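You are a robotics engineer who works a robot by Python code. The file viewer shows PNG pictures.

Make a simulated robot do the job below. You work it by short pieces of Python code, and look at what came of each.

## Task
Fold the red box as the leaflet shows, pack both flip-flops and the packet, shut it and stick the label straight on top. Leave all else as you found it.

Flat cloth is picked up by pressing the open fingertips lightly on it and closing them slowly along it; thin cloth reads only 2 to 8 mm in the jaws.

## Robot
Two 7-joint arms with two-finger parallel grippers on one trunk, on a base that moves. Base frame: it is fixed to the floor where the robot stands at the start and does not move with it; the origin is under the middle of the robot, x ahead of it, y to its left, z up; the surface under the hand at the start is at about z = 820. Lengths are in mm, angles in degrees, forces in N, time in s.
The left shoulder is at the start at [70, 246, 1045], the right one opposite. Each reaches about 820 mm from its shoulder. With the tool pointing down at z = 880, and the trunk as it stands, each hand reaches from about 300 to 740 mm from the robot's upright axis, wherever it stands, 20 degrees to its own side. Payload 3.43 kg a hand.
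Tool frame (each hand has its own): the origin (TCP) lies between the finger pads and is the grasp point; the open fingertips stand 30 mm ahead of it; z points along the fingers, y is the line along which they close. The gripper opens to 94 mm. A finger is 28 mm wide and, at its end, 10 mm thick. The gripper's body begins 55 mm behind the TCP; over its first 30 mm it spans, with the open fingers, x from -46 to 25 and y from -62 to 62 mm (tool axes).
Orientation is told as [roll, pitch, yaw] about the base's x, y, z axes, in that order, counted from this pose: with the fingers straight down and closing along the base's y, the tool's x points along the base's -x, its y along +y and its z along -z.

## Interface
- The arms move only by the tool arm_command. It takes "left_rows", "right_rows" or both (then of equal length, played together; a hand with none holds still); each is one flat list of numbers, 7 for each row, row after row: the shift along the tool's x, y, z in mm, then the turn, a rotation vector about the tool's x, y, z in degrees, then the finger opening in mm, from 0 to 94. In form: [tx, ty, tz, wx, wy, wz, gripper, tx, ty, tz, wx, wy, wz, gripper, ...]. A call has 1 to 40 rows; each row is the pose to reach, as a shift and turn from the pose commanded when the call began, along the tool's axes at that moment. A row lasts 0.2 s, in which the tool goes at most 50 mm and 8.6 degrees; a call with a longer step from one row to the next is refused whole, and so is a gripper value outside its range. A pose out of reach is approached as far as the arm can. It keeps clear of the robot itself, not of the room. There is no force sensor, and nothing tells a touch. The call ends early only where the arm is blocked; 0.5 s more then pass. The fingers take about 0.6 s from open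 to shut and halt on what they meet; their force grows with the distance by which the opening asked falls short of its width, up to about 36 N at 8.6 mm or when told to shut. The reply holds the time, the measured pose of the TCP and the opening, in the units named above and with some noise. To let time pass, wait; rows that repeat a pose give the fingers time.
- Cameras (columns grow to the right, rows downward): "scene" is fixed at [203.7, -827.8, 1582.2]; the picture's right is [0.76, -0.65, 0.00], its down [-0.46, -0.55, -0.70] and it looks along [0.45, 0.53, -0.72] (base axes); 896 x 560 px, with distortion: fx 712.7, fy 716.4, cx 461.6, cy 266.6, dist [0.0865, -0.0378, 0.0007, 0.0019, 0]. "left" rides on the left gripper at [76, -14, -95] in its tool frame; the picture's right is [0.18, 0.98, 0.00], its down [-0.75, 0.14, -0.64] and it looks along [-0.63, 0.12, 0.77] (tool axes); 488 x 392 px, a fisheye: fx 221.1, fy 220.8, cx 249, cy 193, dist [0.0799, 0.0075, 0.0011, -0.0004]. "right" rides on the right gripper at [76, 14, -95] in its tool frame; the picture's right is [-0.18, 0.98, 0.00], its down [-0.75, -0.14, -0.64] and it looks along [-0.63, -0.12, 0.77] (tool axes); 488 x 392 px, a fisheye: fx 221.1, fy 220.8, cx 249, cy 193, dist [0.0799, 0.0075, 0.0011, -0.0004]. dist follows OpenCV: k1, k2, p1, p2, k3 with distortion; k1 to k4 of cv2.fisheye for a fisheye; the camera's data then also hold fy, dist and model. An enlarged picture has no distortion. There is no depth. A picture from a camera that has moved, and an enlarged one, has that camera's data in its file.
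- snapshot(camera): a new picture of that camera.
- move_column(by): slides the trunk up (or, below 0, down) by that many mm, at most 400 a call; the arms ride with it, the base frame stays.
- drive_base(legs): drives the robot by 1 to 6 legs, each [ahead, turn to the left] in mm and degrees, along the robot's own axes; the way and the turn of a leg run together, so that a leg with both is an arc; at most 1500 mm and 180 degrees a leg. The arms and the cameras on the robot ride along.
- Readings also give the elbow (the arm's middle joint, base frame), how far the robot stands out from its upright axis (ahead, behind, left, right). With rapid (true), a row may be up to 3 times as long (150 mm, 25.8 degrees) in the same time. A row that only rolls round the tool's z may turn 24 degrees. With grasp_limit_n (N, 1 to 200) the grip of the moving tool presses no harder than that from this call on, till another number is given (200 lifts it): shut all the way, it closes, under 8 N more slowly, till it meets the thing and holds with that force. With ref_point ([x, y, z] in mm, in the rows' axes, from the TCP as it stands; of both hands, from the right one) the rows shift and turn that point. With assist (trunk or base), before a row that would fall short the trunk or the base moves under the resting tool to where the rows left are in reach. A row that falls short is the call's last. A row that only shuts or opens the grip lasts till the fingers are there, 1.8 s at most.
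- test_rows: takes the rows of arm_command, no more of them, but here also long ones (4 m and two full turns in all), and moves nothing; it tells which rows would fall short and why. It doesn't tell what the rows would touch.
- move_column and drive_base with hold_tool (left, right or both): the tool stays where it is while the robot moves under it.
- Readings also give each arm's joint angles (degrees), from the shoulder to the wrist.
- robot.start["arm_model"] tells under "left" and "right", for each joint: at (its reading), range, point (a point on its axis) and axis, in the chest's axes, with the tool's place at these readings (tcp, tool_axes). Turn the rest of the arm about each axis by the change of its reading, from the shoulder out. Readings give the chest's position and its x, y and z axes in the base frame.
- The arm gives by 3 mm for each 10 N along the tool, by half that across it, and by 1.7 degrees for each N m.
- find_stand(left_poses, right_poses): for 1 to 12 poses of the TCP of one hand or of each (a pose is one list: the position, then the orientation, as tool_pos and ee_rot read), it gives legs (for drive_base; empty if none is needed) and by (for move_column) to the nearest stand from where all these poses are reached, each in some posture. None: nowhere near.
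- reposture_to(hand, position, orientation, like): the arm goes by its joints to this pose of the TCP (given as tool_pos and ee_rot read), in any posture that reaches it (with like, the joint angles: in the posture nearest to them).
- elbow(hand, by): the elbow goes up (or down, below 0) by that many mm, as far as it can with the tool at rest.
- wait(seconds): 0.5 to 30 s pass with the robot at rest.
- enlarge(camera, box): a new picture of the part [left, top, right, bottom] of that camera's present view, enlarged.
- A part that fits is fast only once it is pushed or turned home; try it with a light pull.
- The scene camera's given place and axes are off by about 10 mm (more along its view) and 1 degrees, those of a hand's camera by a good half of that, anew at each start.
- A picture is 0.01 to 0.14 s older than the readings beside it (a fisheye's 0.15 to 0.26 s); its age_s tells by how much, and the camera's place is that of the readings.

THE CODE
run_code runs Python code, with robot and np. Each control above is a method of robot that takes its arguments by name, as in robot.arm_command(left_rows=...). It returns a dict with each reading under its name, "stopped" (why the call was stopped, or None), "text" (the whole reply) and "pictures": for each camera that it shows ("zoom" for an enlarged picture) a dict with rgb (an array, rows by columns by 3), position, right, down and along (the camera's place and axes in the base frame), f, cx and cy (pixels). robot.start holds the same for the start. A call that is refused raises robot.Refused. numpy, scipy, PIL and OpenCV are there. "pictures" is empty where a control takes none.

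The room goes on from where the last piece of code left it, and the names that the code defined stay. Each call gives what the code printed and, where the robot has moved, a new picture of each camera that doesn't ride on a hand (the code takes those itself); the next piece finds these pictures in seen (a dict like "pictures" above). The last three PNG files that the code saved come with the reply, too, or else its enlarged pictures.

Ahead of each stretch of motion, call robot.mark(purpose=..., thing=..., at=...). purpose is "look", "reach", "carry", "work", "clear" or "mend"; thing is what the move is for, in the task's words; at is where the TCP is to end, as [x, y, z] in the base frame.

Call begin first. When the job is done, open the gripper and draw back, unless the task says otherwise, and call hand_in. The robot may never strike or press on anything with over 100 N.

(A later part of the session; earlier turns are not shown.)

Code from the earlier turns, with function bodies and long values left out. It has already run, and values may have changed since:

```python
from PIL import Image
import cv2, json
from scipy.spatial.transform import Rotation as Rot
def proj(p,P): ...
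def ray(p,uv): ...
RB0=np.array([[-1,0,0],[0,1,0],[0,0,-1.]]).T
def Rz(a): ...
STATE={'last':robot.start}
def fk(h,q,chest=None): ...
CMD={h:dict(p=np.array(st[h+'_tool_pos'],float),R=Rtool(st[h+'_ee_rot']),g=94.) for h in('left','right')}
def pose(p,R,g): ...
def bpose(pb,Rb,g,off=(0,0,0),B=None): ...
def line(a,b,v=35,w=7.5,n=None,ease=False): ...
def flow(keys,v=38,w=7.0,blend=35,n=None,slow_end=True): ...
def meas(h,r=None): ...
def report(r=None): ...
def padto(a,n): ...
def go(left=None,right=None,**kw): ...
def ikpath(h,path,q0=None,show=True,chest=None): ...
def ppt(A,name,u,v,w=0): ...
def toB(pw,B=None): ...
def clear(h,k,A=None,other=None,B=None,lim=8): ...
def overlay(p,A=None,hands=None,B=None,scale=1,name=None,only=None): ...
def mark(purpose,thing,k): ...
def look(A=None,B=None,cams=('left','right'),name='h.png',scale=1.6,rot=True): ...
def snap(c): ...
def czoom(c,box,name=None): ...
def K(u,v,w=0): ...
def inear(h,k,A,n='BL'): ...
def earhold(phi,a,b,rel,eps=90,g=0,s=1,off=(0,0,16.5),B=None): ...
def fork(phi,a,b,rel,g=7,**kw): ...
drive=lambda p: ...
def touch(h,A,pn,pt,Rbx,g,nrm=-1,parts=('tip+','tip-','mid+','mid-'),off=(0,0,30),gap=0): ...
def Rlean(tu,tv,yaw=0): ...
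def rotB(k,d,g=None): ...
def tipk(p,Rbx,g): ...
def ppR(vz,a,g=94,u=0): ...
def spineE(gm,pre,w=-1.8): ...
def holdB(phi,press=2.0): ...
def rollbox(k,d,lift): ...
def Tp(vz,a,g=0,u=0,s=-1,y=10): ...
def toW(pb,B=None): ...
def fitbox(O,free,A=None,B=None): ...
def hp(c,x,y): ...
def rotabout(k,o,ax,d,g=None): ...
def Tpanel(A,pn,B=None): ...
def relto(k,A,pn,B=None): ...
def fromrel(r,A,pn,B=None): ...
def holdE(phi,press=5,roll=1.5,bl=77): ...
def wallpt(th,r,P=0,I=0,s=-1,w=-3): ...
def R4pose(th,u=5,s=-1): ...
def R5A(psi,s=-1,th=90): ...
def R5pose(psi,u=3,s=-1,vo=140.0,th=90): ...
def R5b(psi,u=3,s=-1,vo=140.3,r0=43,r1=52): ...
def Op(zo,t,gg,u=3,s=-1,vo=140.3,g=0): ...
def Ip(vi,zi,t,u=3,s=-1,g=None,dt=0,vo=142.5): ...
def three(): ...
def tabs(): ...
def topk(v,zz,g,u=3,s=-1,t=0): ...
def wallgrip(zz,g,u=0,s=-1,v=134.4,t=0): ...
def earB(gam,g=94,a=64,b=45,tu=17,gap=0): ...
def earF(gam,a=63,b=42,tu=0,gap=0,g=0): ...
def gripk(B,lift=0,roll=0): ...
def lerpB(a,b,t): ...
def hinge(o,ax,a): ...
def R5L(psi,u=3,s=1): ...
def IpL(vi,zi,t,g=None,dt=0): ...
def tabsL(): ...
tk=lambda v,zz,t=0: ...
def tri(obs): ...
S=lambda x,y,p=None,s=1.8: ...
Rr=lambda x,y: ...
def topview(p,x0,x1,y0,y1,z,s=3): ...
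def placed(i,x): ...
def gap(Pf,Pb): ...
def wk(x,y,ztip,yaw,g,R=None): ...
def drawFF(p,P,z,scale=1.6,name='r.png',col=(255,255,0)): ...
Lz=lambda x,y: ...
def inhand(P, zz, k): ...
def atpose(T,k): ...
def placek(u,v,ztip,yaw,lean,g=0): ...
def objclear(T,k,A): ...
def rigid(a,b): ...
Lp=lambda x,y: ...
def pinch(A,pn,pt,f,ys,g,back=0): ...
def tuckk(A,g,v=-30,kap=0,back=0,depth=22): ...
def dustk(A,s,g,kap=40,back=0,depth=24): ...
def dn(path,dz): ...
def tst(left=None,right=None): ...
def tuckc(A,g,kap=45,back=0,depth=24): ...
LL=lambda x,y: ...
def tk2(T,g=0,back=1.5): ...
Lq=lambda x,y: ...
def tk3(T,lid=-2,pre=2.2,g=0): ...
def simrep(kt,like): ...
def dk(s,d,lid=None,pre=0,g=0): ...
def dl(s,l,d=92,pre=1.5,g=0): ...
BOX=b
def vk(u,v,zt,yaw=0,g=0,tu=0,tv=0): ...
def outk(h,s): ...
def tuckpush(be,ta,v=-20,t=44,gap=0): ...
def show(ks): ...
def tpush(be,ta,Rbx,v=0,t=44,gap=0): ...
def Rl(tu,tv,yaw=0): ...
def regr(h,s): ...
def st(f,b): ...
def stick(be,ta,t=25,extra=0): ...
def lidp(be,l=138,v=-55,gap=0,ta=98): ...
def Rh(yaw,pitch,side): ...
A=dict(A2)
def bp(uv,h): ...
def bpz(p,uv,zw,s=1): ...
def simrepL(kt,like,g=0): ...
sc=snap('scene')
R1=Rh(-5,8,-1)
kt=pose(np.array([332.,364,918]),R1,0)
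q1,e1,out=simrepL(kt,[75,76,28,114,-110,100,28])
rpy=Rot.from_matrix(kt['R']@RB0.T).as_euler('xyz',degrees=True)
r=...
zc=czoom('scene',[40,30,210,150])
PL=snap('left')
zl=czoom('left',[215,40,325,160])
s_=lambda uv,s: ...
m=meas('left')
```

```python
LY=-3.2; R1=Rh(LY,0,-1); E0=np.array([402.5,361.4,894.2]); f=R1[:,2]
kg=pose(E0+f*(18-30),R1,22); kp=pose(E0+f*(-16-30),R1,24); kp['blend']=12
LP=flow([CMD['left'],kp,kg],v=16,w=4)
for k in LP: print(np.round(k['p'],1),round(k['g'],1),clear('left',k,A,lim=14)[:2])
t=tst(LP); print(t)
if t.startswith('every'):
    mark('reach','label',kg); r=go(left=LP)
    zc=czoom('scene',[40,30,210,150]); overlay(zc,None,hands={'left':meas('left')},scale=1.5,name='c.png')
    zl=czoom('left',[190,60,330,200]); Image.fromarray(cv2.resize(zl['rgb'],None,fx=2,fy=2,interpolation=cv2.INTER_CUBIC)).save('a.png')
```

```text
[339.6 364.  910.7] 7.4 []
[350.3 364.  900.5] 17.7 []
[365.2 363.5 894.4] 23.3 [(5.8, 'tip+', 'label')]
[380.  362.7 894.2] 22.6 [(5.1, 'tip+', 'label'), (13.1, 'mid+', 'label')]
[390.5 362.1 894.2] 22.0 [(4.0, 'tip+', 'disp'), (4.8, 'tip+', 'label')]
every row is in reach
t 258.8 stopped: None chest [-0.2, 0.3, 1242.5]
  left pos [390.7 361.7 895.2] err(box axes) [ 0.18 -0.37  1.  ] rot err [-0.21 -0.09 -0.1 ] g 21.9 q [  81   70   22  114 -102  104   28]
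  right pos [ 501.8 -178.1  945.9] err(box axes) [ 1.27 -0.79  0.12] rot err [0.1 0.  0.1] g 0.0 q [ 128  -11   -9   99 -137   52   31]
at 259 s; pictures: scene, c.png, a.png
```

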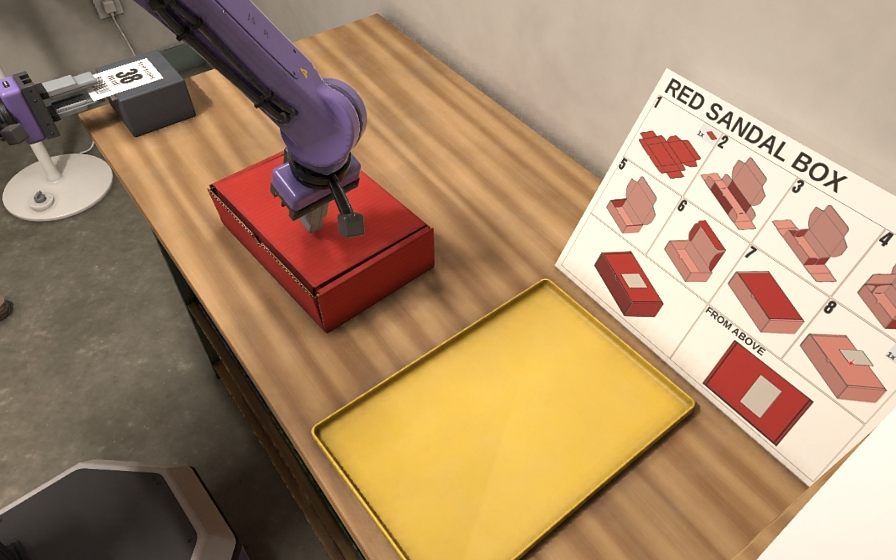

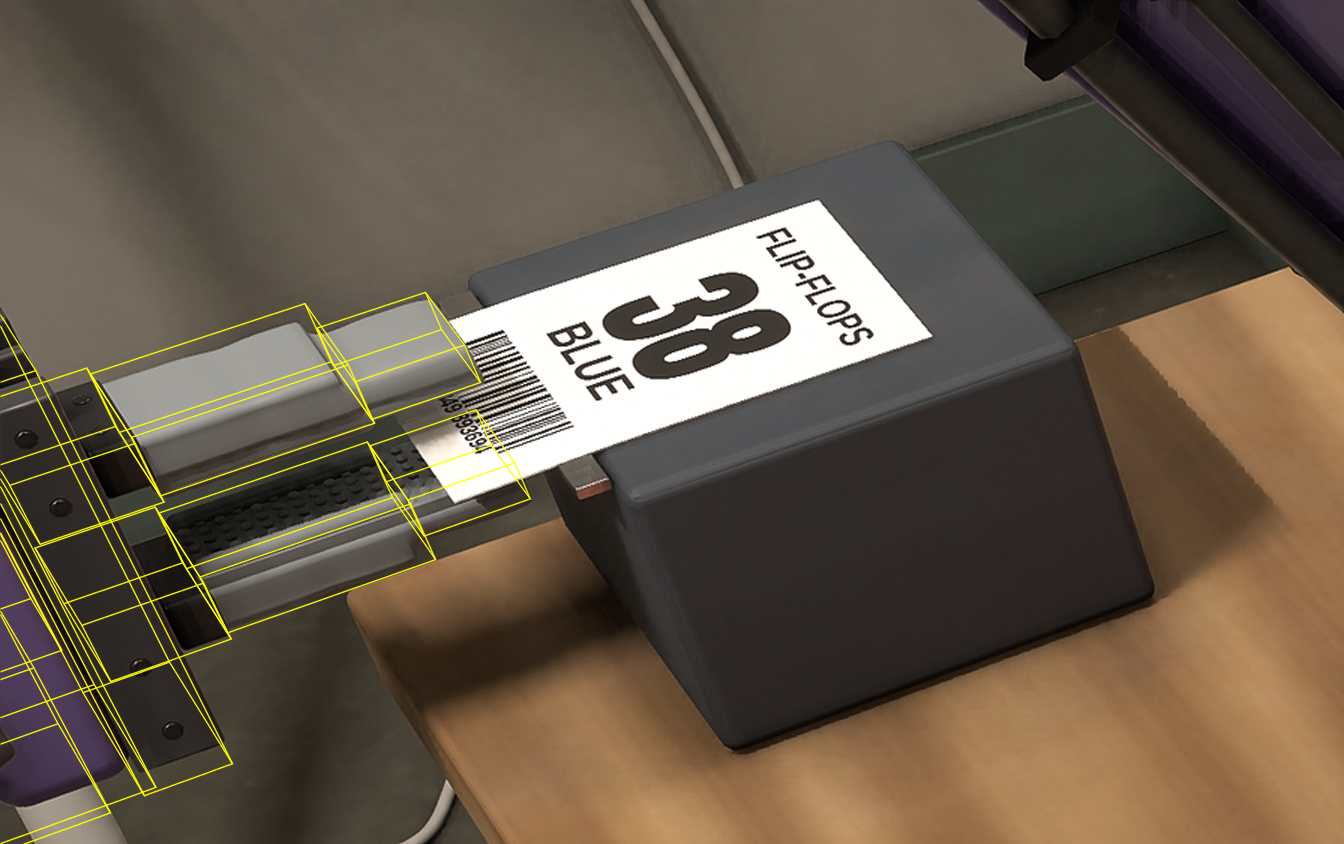

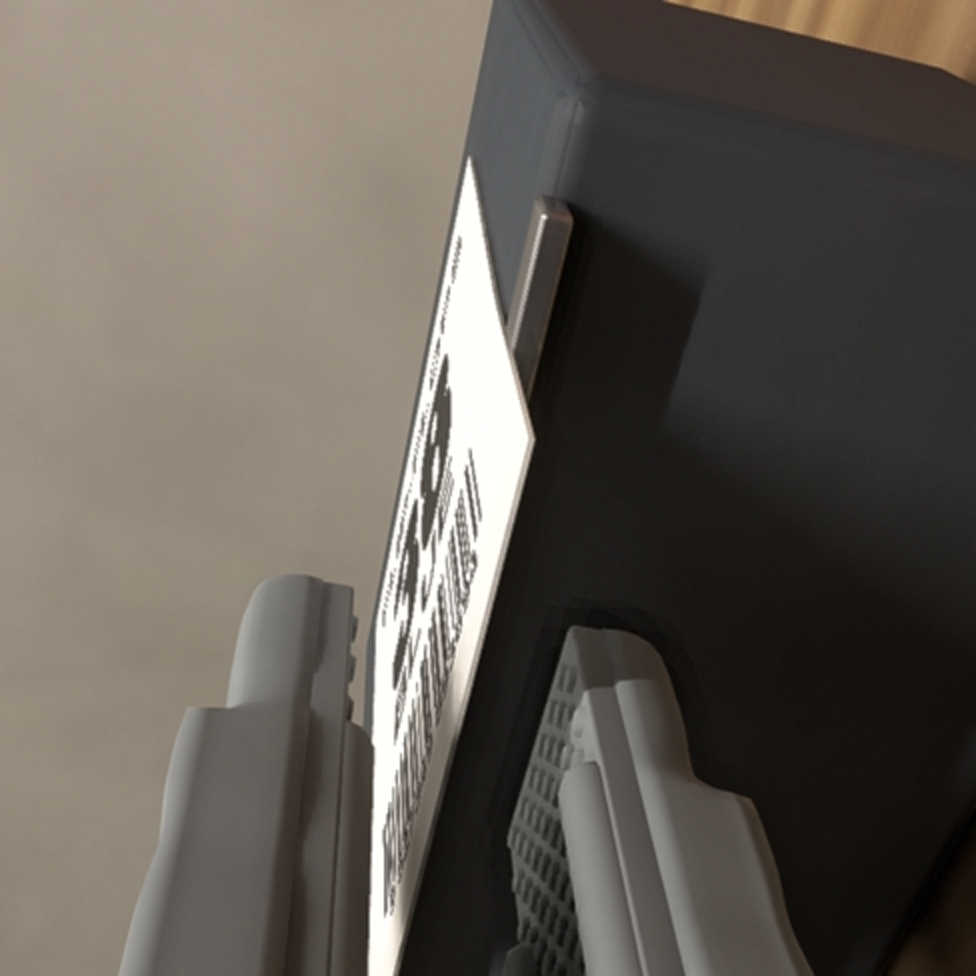

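```python
for n,a,b in[('FR',(455,503),(534,438)),('RR',(932,336),(469,156))]:
    P_,res=tri([(zc,s_(a,1.5)),(zl,s_(b,2))]); m=meas('left'); print(n,P_,res,(P_-m['p'])@m['R'])
k0=CMD['left']; kc=pose(k0['p'],k0['R'],0)
k1=pose(k0['p']-f*4+[0,0,2],k0['R'],0); k2=pose(k0['p']-f*11+[0,0,7],k0['R'],0); k3=pose(k0['p']-f*18+[0,0,14],k0['R'],0)
mark('carry','label',k3)
r=go(left=[kc,kc,kc,k1,k2,k3])
zc=czoom('scene',[40,30,210,150]); overlay(zc,None,scale=1.5,name='c.png')
zl=czoom('left',[190,60,330,200]); Image.fromarray(cv2.resize(zl['rgb'],None,fx=2,fy=2,interpolation=cv2.INTER_CUBIC)).save('a.png')
```

```text
FR [400.16 323.22 894.31] [0.7, 0.7] [37.87  1.04 11.66]
RR [513.48 315.97 895.42] [0.9, 0.9] [ 38.59   0.14 125.21]
t 260.9 stopped: None chest [0.1, 0.2, 1242.5]
  left pos [371.8 362.6 907.3] err(box axes) [-0.75 -0.46 -0.9 ] rot err [-0.21 -0.09 -0.1 ] g 0.5 q [  84   75   18  118 -106  102   27]
  right pos [ 502.1 -178.2  945.7] err(box axes) [ 1.56 -0.89 -0.08] rot err [0.1  0.09 0.14] g 0.0 q [ 128  -11   -9   99 -137   52   31]
at 261 s; pictures: scene, c.png, a.png
```

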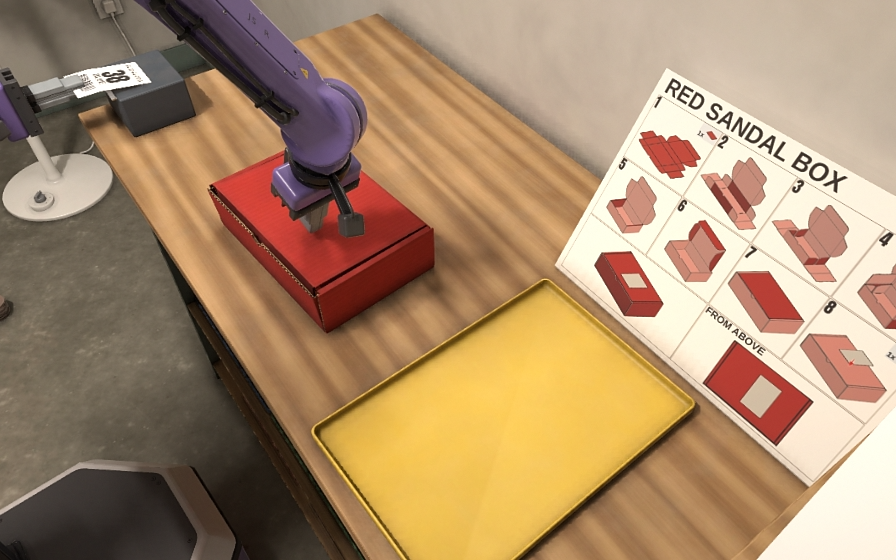

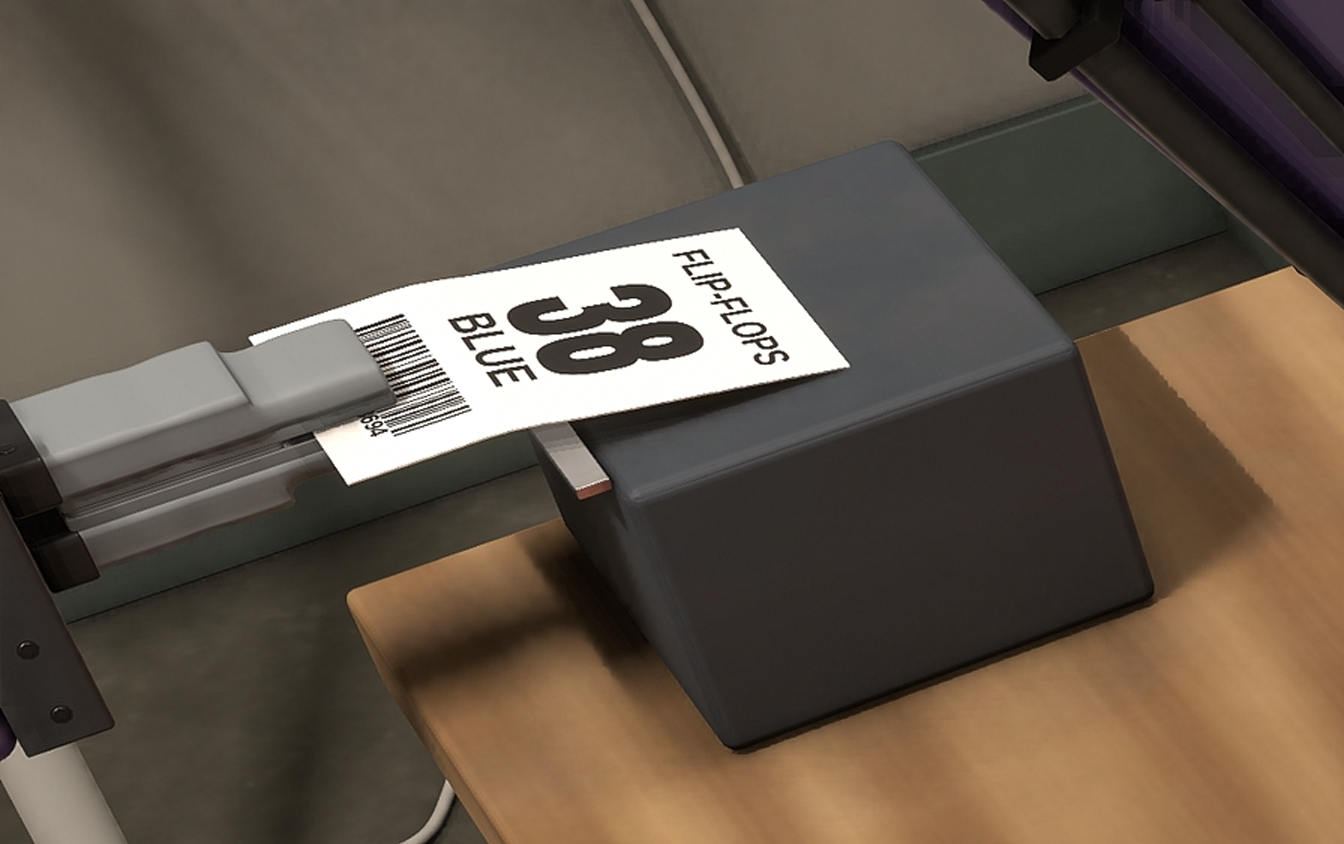

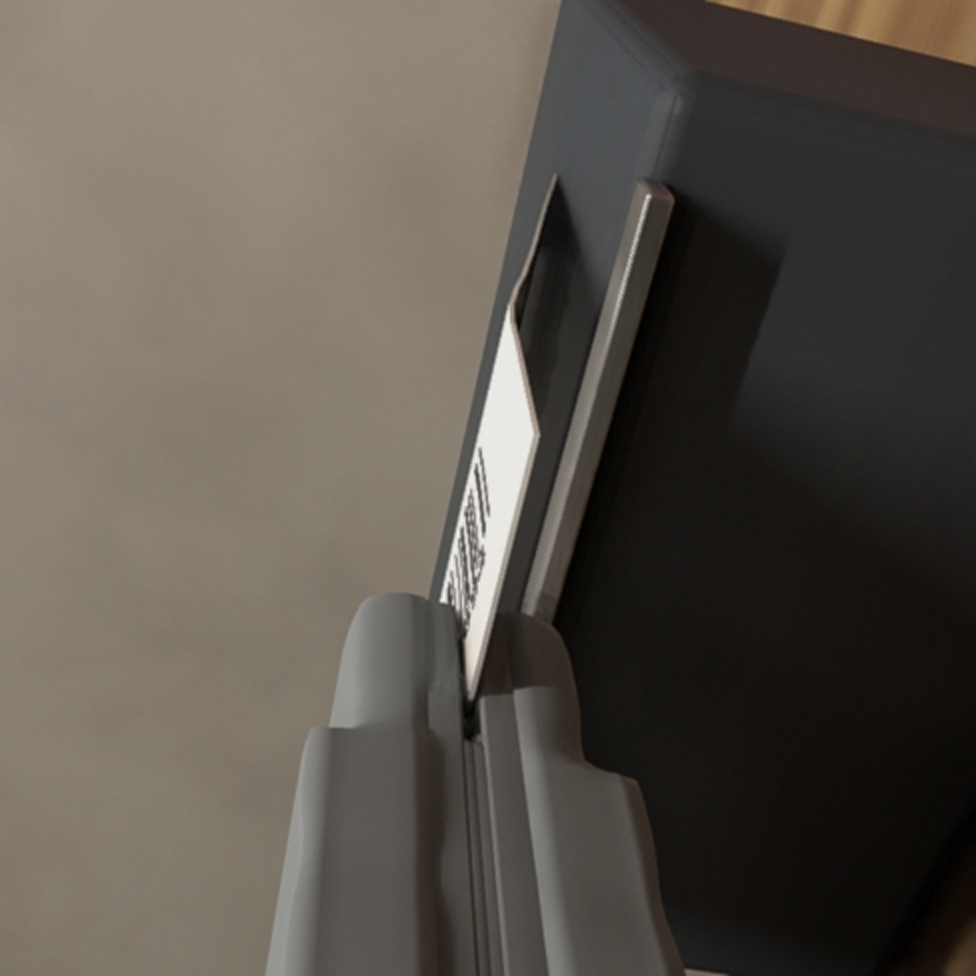

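```python
def lidz(u): 
    a=ppt(A,'lid',166.1,0,-3); b=ppt(A,'lid',344.5,0,-3); return a[2]+(b[2]-a[2])*(u-a[0])/(b[0]-a[0])
def labk(pitch,h,du=0,dv=0,dyaw=0,g=0):
    """left hand so that the first crease of the label (20 mm ahead of the tips) is h above its place on the lid"""
    R=Rh(BOX['yaw']+dyaw,pitch,-1); u=-0.4-57.2+38.1+du
    return pose(toW([u,-19.6+dv,lidz(u)+h])-R[:,2]*(30+20),R,g)
k0=CMD['left']; kh=labk(12,85)
kL=[k0,pose(k0['p']+[-32,0,52],k0['R'],0),pose(np.array([372.,230,1010]),Rh(-2,5,-1),0),pose(kh['p']+[-8,70,10],Rh(0,10,-1),0),kh]
LP=flow(kL,v=32,w=5,blend=50)
kr=CMD['right']; krd=vk(35,-135,125,90,0,0,22)
RP=flow([kr,pose(kr['p']+[12,-14,22],kr['R'],0),krd],v=22)
kpl=labk(23,1.5)
def presk(u,v,h=0,tv=22):
    return bpose([u,v,lidz(u)+h],Rl(0,tv,90),0,off=(14,0,30))
ex=line(kh,kpl,n=5); exr=line(krd,presk(35,-20,20),n=4)+[presk(35,-20,0),presk(0,-20,0)]
print(len(LP),tst(LP+ex,padto(RP,len(LP)+5)+exr))
ikpath('left',LP+ex,show=2);
print(clear('left',kpl,A,other=presk(0,-20,0),lim=25))
```

```text
21 every row is in reach
0 [  90   82   15  121 -107   96   28] 0.1 0.0
1 [  96   96   13  125 -109   82   31] 0.0 0.0
2 [  93  104   19  131 -109   73   31] 0.1 0.0
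3 [  94  104   18  135 -105   72   26] 0.0 0.0
4 [  99   99   13  139 -100   76   18] 0.0 0.0
5 [104  82   8 142 -95  95   8] 0.1 0.0
6 [100  58  12 142 -94 122   0] 6.5 1.6
7 [100  40  15 142 -92 141  -8] 8.5 2.0
8 [100  36  22 144 -82 141  -9] 0.0 0.0
9 [ 97  32  30 141 -78 143 -13] 0.0 0.0
10 [ 94  27  37 138 -73 143 -16] 0.0 0.0
11 [ 91  22  43 134 -68 143 -17] 0.1 0.0
12 [ 89  18  48 129 -63 142 -19] 0.1 0.0
13 [ 87  14  53 124 -59 140 -20] 0.1 0.0
14 [ 84  10  56 119 -56 138 -21] 0.1 0.0
15 [ 82   6  60 113 -53 135 -21] 0.0 0.0
16 [ 80   3  62 107 -51 133 -22] 0.0 0.0
17 [ 78  -1  64 102 -49 131 -22] 0.0 0.0
18 [ 76  -5  66  97 -47 128 -22] 0.0 0.0
19 [ 74  -8  67  92 -46 126 -22] 0.0 0.0
20 [ 73 -11  68  87 -45 125 -22] 0.0 0.0
21 [ 70 -10  69  86 -43 122 -21] 0.0 0.0
22 [ 68 -10  70  85 -42 119 -20] 0.0 0.0
23 [ 66 -10  70  83 -40 117 -19] 0.0 0.0
24 [ 64 -10  71  82 -39 114 -18] 0.0 0.0
25 [ 62  -9  71  80 -37 111 -18] 0.0 0.0
[(-0.2, 'tip+', 'lid'), (3.9, 'mid+', 'lid'), (9.0, 'tip-', 'lid'), (11.2, 'mid+', 'T'), (18.2, 'mid-', 'lid'), (18.8, 'tip-', 'o_mid+'), (19.4, 'mid+', 'F'), (24.0, 'tip-', 'o_tip+'), (24.1, 'tip+', 'T'), (25.7, 'tip+', 'o_mid+'), (27.9, 'tip+', 'o_tip+'), (34.0, 'tip-', 'o_tip-'), (34.2, 'tip-', 'o_mid-'), (37.9, 'tip+', 'o_tip-'), (39.4, 'mid-', 'o_mid+'), (40.0, 'tip+', 'o_mid-')]
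at 261 s; pictures: scene
```

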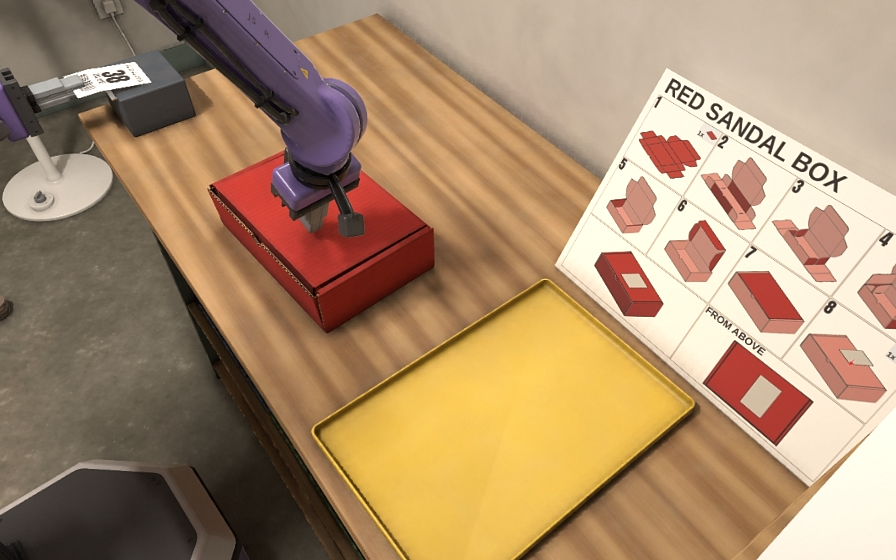

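```python
kL=[k0,pose(k0['p']+[-4,-2,66],k0['R'],0),pose(np.array([425.,210,992]),Rh(-8,3,-1),0),pose(kh['p']+[-4,70,4],Rh(-2,9,-1),0),kh]
kL[1]['blend']=25
LP=flow(kL,v=32,w=5,blend=50)
qs=ikpath('left',LP,show=False); print(np.round(np.max(qs,0)),np.round(np.min(qs,0)))
t=tst(LP,RP); print(t)
if t.startswith('every'):
    mark('carry','label',kh); r=go(left=LP,right=RP)
    z=czoom('scene',[170,110,450,340]); Image.fromarray(cv2.resize(z['rgb'],None,fx=1.7,fy=1.7,interpolation=cv2.INTER_CUBIC)).save('z1.png')
    P1=look(None,rot=False)
```

```text
[106. 105.  71. 136. -49. 127.  33.] [  69.   -9.   11.   87. -106.   67.  -26.]
every row is in reach
t 265.6 stopped: None chest [0.5, 0.3, 1245.3]
  left pos [ 470.4 -144.5  996.6] err(box axes) [ 0.63 -0.76  0.51] rot err [ 0.1  -0.2   0.14] g 0.5 q [ 68  -9  72  87 -50 124 -26]
  right pos [ 575.5 -268.7  975.4] err(box axes) [ 0.44  0.12 -0.42] rot err [-0.1  -0.    0.04] g 0.0 q [ 119   -5  -21   78 -148   70   29]
at 266 s; pictures: scene, z1.png, h.png
```

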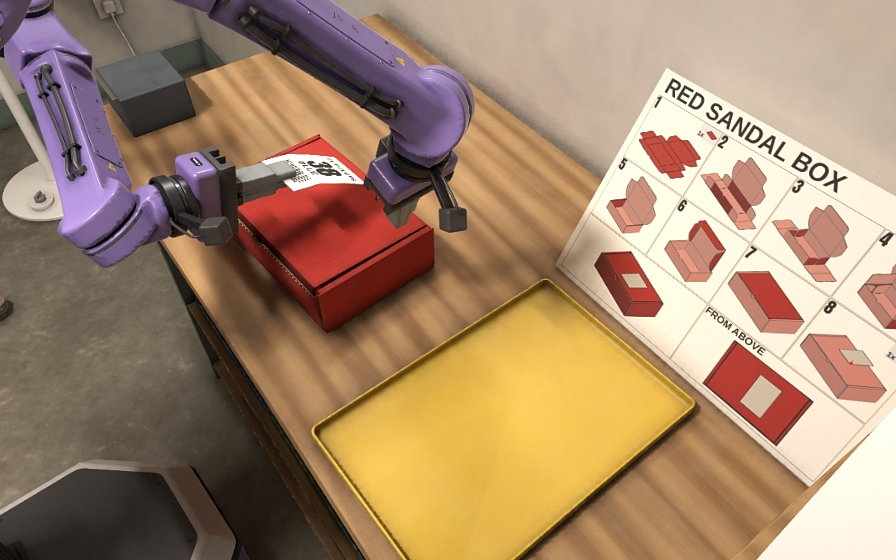

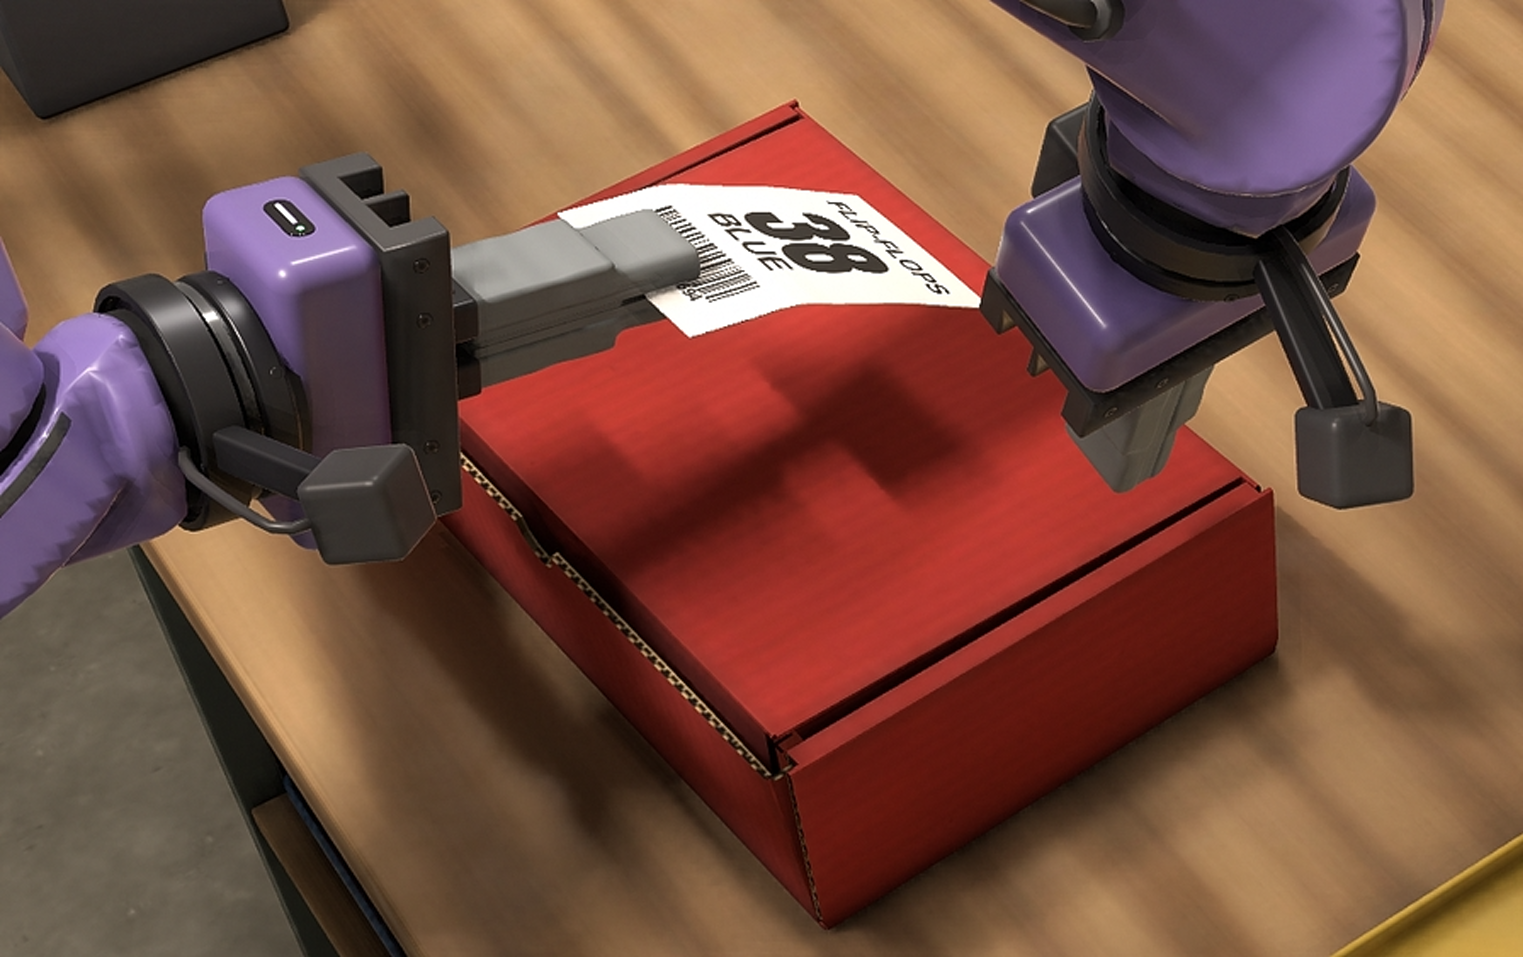

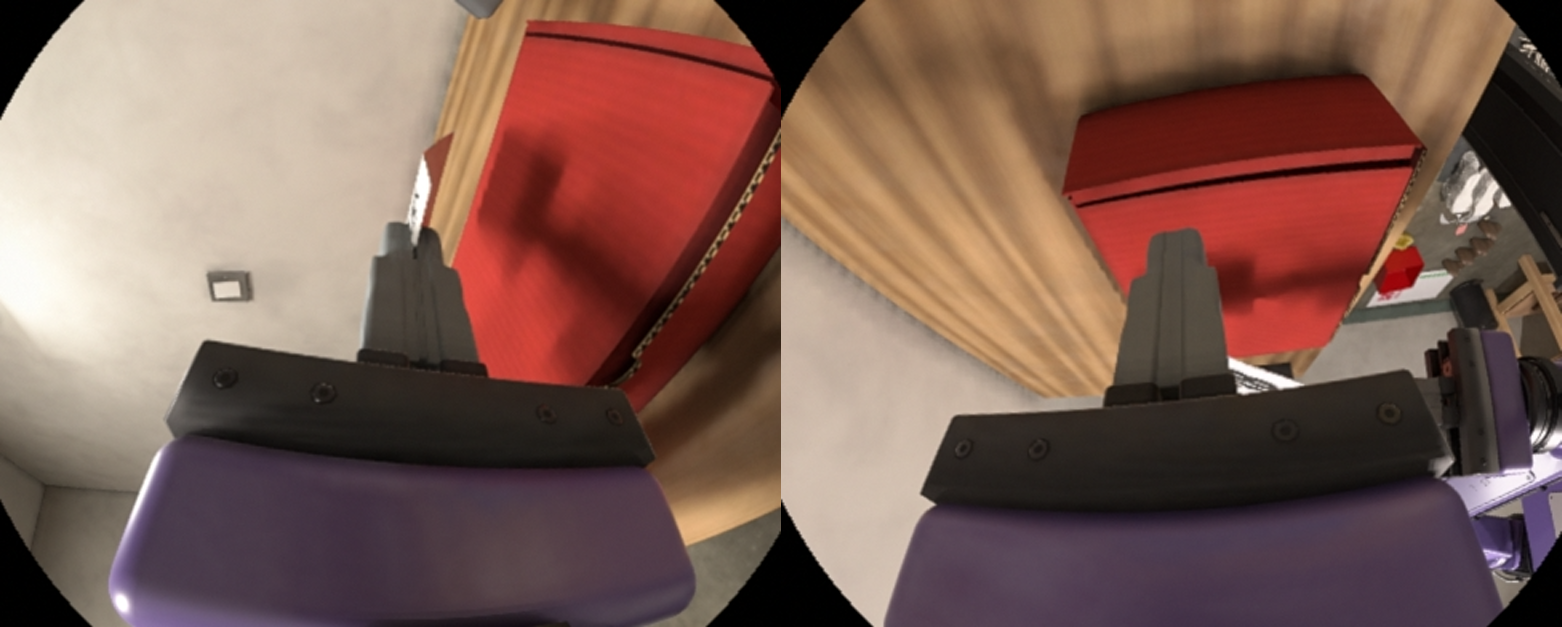

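```python
m=meas('left'); PLh=P1['left']; PRh=P1['right']
def onplane(p,uv,s,o,n): 
    d=ray(p,s_(uv,s)); c=p['position']; return c+d*((o-c)@n/(d@n))
for n,q in[('FL',(557,214)),('FR',(691,337)),('kinkL',(668,184)),('kinkR',(795,305))]:
    P_=onplane(z,q,1.7,m['p'],m['R'][:,1]); print(n,np.round((P_-m['p'])@m['R'],1),np.round(toB(P_),1))
P_,res=tri([(z,s_((985,309),1.7)),(PLh,s_((454,132),1.6))]); print('RR',np.round((P_-m['p'])@m['R'],1),np.round(toB(P_),1),res)
for n,q,xx in[('RL',(857,194),-38.2),('RR',(985,309),38.2)]:
    P_=onplane(z,q,1.7,m['p']+m['R'][:,0]*xx,m['R'][:,0]); print(n,np.round((P_-m['p'])@m['R'],1),np.round(toB(P_),1))
O=[(z,1.7,(776,739),'lid',(344.5,-126.4,-1.5)),(z,1.7,(770,777),'F',(-165.6,-134.8,-1.5)),(z,1.7,(789,771),'SR',(-92.7,-213.2,-1.5)),(z,1.7,(1271,490),'SR',(92.7,-213.2,-1.5)),(z,1.7,(825,927),'SR',(-92.7,-137.5,-3)),(z,1.7,(1277,651),'SR',(92.7,-137.5,-3)),(z,1.7,(795,101),'SL',(92.7,213.2,-1.5)),(z,1.7,(1245,478),'lid',(166.1,-126.4,-1.5)),(z,1.7,(800,114),'lid',(166.1,126.4,-1.5))]
A2,B2=fitbox(O,['x','y','yaw','lid','B','F'],A=A)
overlay(z,A2,B=B2,scale=1.7,name='z1.png',only=('lid','SR','SL','F')); 
Image.fromarray(np.hstack([overlay(p_,A2,B=B2,scale=1.8,only=('lid','SR','SL','F')) for p_ in(PLh,PRh)])).save('h.png')
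```

```text
FL [-38.9   0.   11.7] [-56.4  18.5 171.3]
FR [36.6  0.  11.8] [-56.2 -56.9 171.1]
kinkL [-38.6   0.   50.1] [-18.9  18.4 163.4]
kinkR [36.8  0.  47.3] [-21.4 -57.  163.9]
RR [ 37.4  23.5 118.4] [ 43.4 -57.4 126.3] [0.2, 0.2]
RL [-38.2  23.6 121.2] [ 46.   18.2 125.8]
RR [ 38.2  23.1 117.9] [ 43.  -58.2 126.8]
{'x': 537.6, 'y': -122.5, 'yaw': 1.0, 'lid': 87.6, 'B': 91.3, 'F': 85.5} res [0.05 0.44 0.69 1.51 1.65 1.23 0.42 2.15 2.58]
at 266 s; pictures: z1.png, h.png
```

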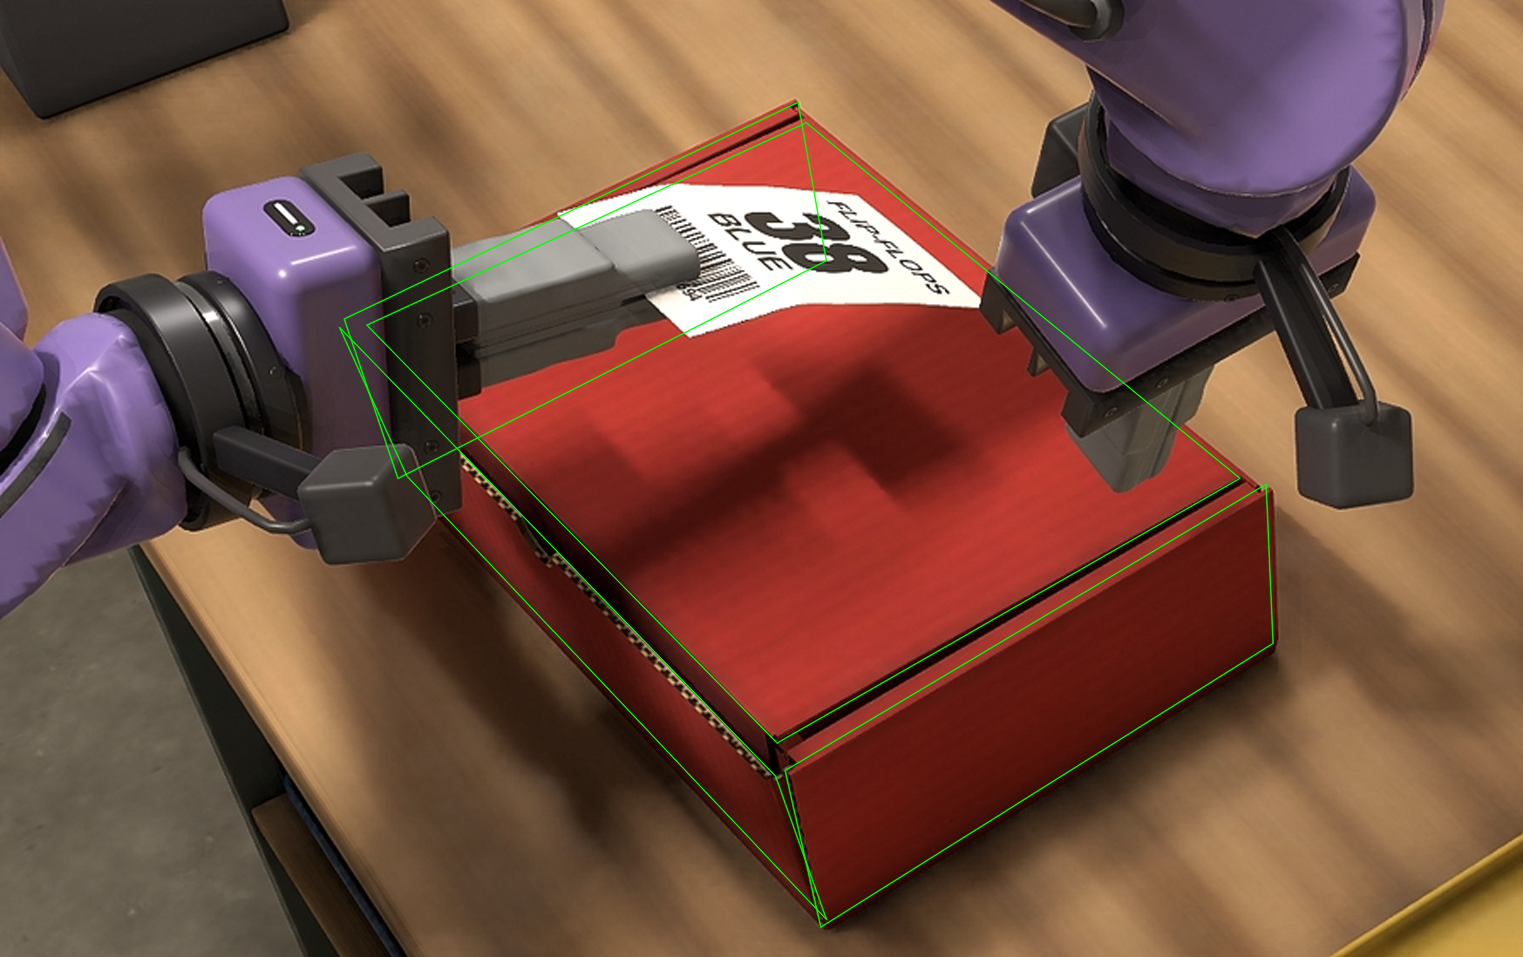

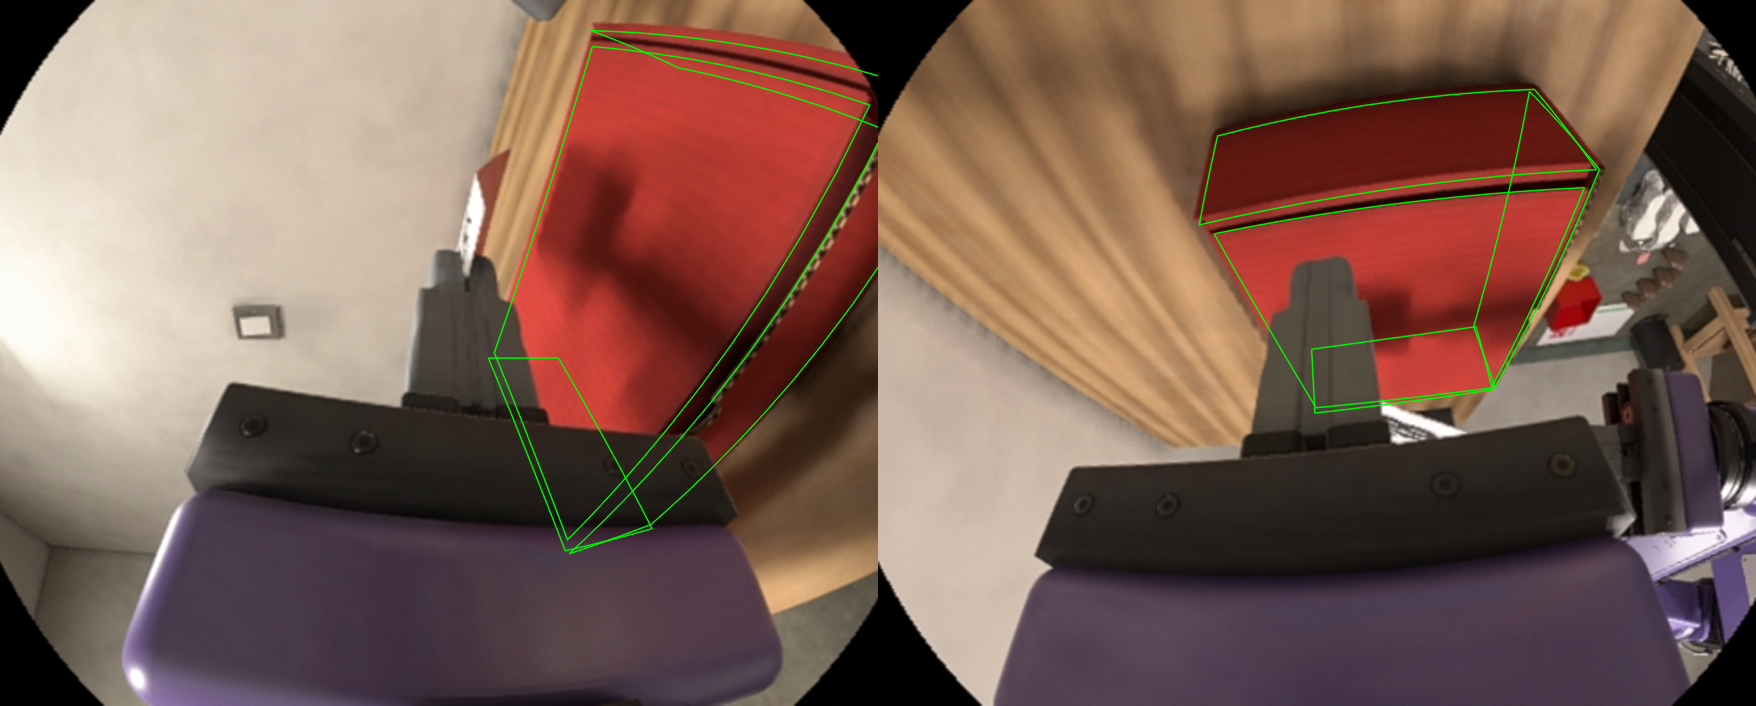

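```python
A=dict(A2); BOX['c']=(BOX['c']+B2['c'])/2; BOX['yaw']=1.0; RZ=Rz(BOX['yaw'])
SQ=[(12,70,5),(12,54,10),(12,43,11.3),(12,37,11),(14,30,7.2),(17,22,3.8),(20,14,1.4),(22,8,0.3),(23,3.5,0)]
LP=[labk(p_,h,du=du,dv=-0.5) for p_,h,du in SQ]
print(tst(LP))
mark('carry','label',LP[-1]); r=go(left=LP)
z=czoom('scene',[190,130,450,340]); 
def showlab(z,name='z1.png',s=1.7):
    im=overlay(z,None,scale=s); Q=np.array([toW([u,v,lidz(u)]) for u,v in[(56.8,18.5),(56.8,-57.7),(-57.6,-57.7),(-57.6,18.5)]])
    for q in (proj(z,Q)+.5)*s-.5: cv2.drawMarker(im,tuple(int(round(x)) for x in q),(0,255,0),cv2.MARKER_CROSS,14,1)
    Image.fromarray(im).save(name)
showlab(z); P1=look(None,rot=False)
```

```text
every row is in reach
t 268.1 stopped: None chest [0.2, -0.5, 1244.9]
  left pos [ 472.8 -145.1  923.5] err(box axes) [ 0.21 -1.04  0.39] rot err [0.1 0.1 0.1] g 0.5 q [ 58  -9  75  80 -42 111 -21]
  right pos [ 575.5 -268.7  975.4] err(box axes) [ 0.45  0.12 -0.42] rot err [-0.1   0.    0.04] g 0.0 q [ 119   -5  -21   78 -148   70   29]
at 268 s; pictures: scene, z1.png, h.png
```

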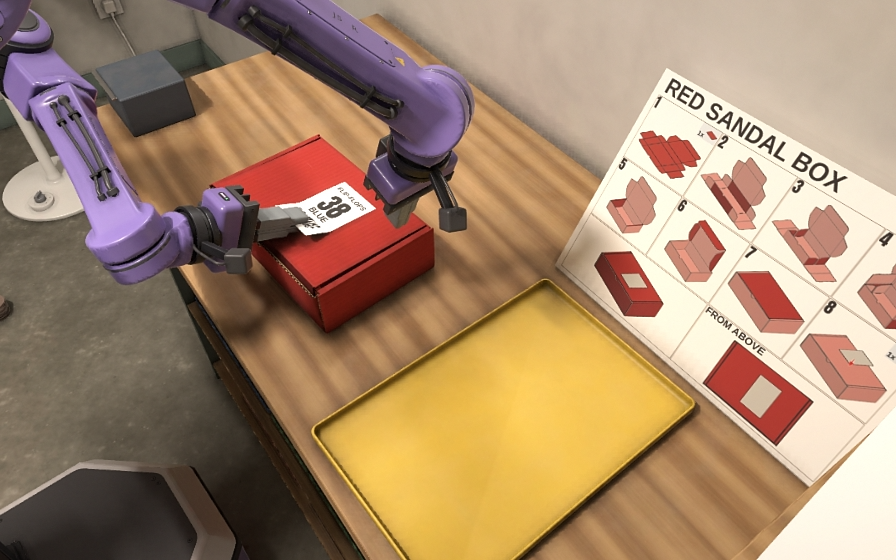

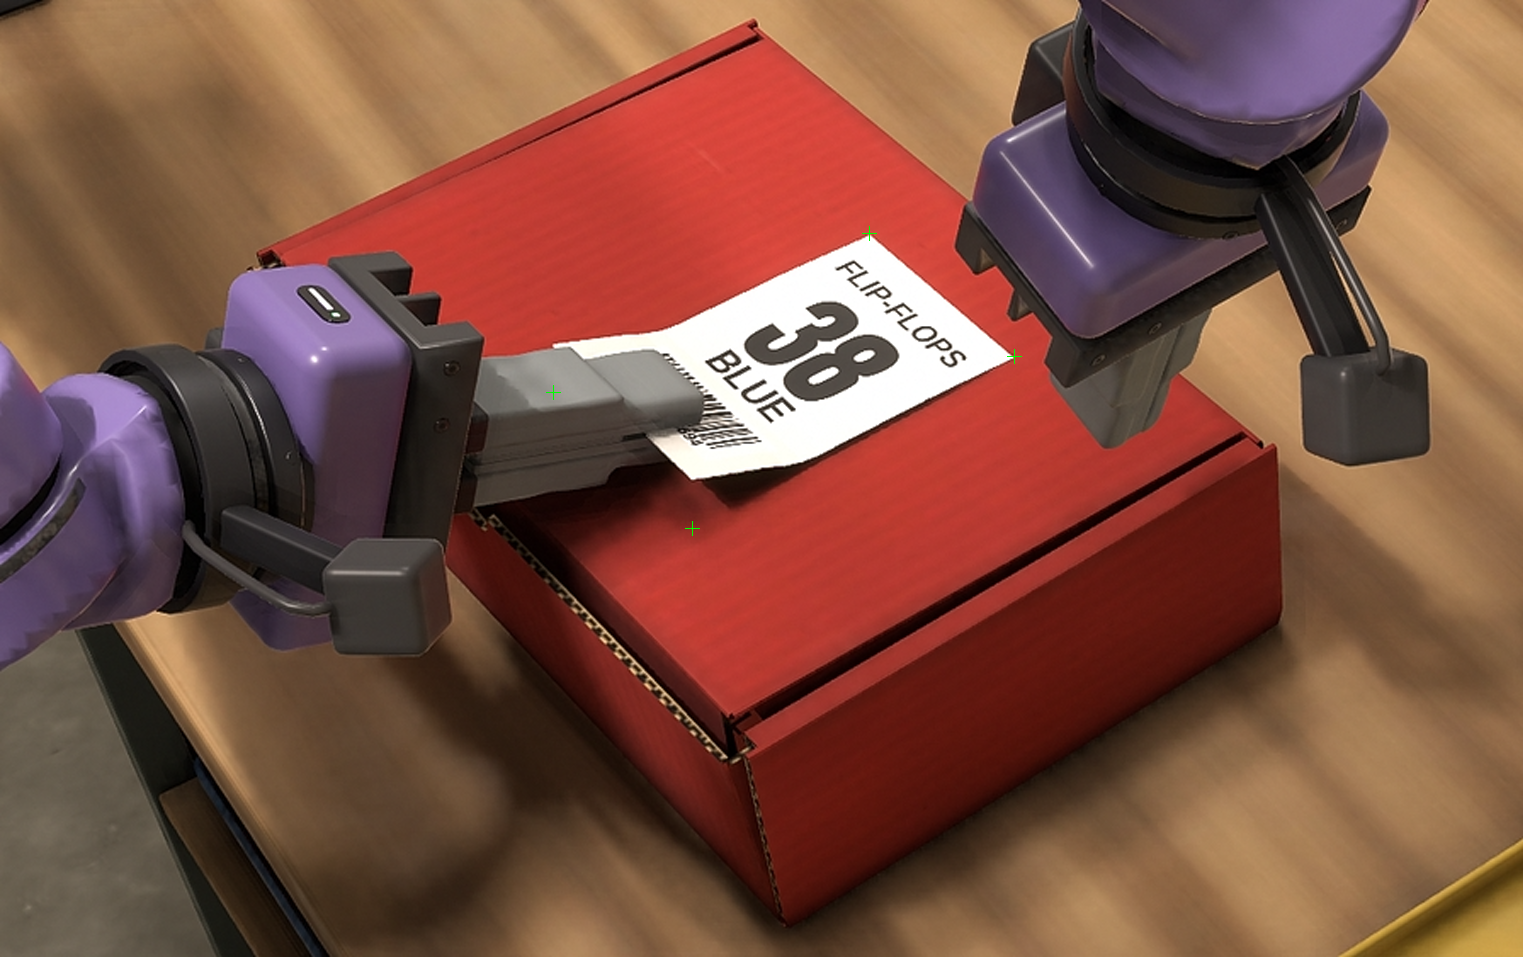

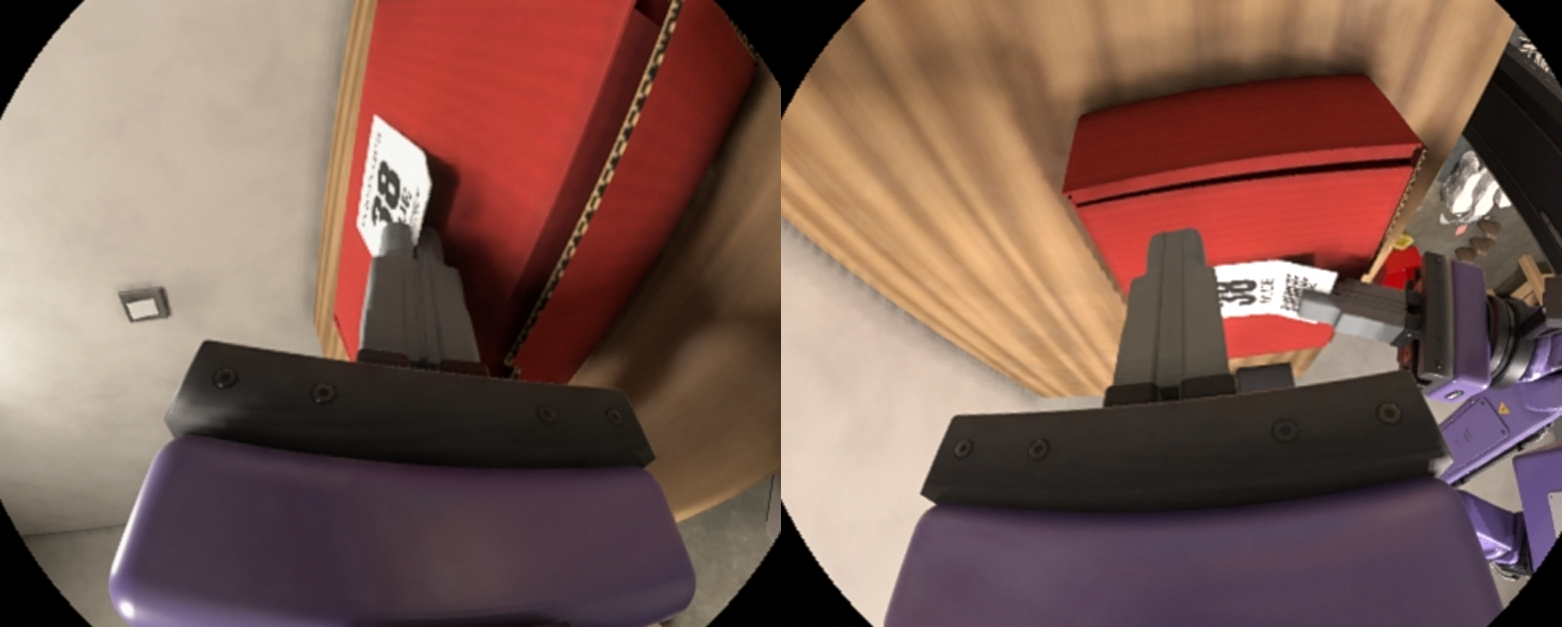

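```python
def presk(u,v,h=0,tv=0,g=0):
    return bpose([u,v,lidz(u)+h],Rl(0,tv,90),g,off=(14*min(1,tv/3),0,30)) if tv else bpose([u,v,lidz(u)+h],Rl(0,0,90),g,off=(0,0,30))
ka=presk(36,-19.6,16); ka['blend']=12
RP=flow([CMD['right'],ka,presk(36,-19.6,4)],v=30,w=6)+[presk(36,-19.6,-0.5),presk(36,-19.6,-3.5)]
t=tst(right=RP); print(t,[clear('right',k,A,other=CMD['left'],lim=10)[:1] for k in RP])
if t.startswith('every'):
    mark('work','label',RP[-1]); r=go(right=RP)
    z=czoom('scene',[190,130,450,340]); showlab(z); P1=look(None,rot=False)
```

```text
right hand would fall short: row 5, 6, 7, 8 (row 5: the arm would meet the robot's body; short by 24.0 mm and 4.0 degrees; another posture of the arm reaches the last pose; with assist the robot looks for a place from which the rows are in reach) [[], [], [], [], [], [(4.0, 'tip+', 'lid')], [(-0.4, 'tip+', 'lid')], [(-3.4, 'tip+', 'lid')]]
at 268 s; pictures: scene
```

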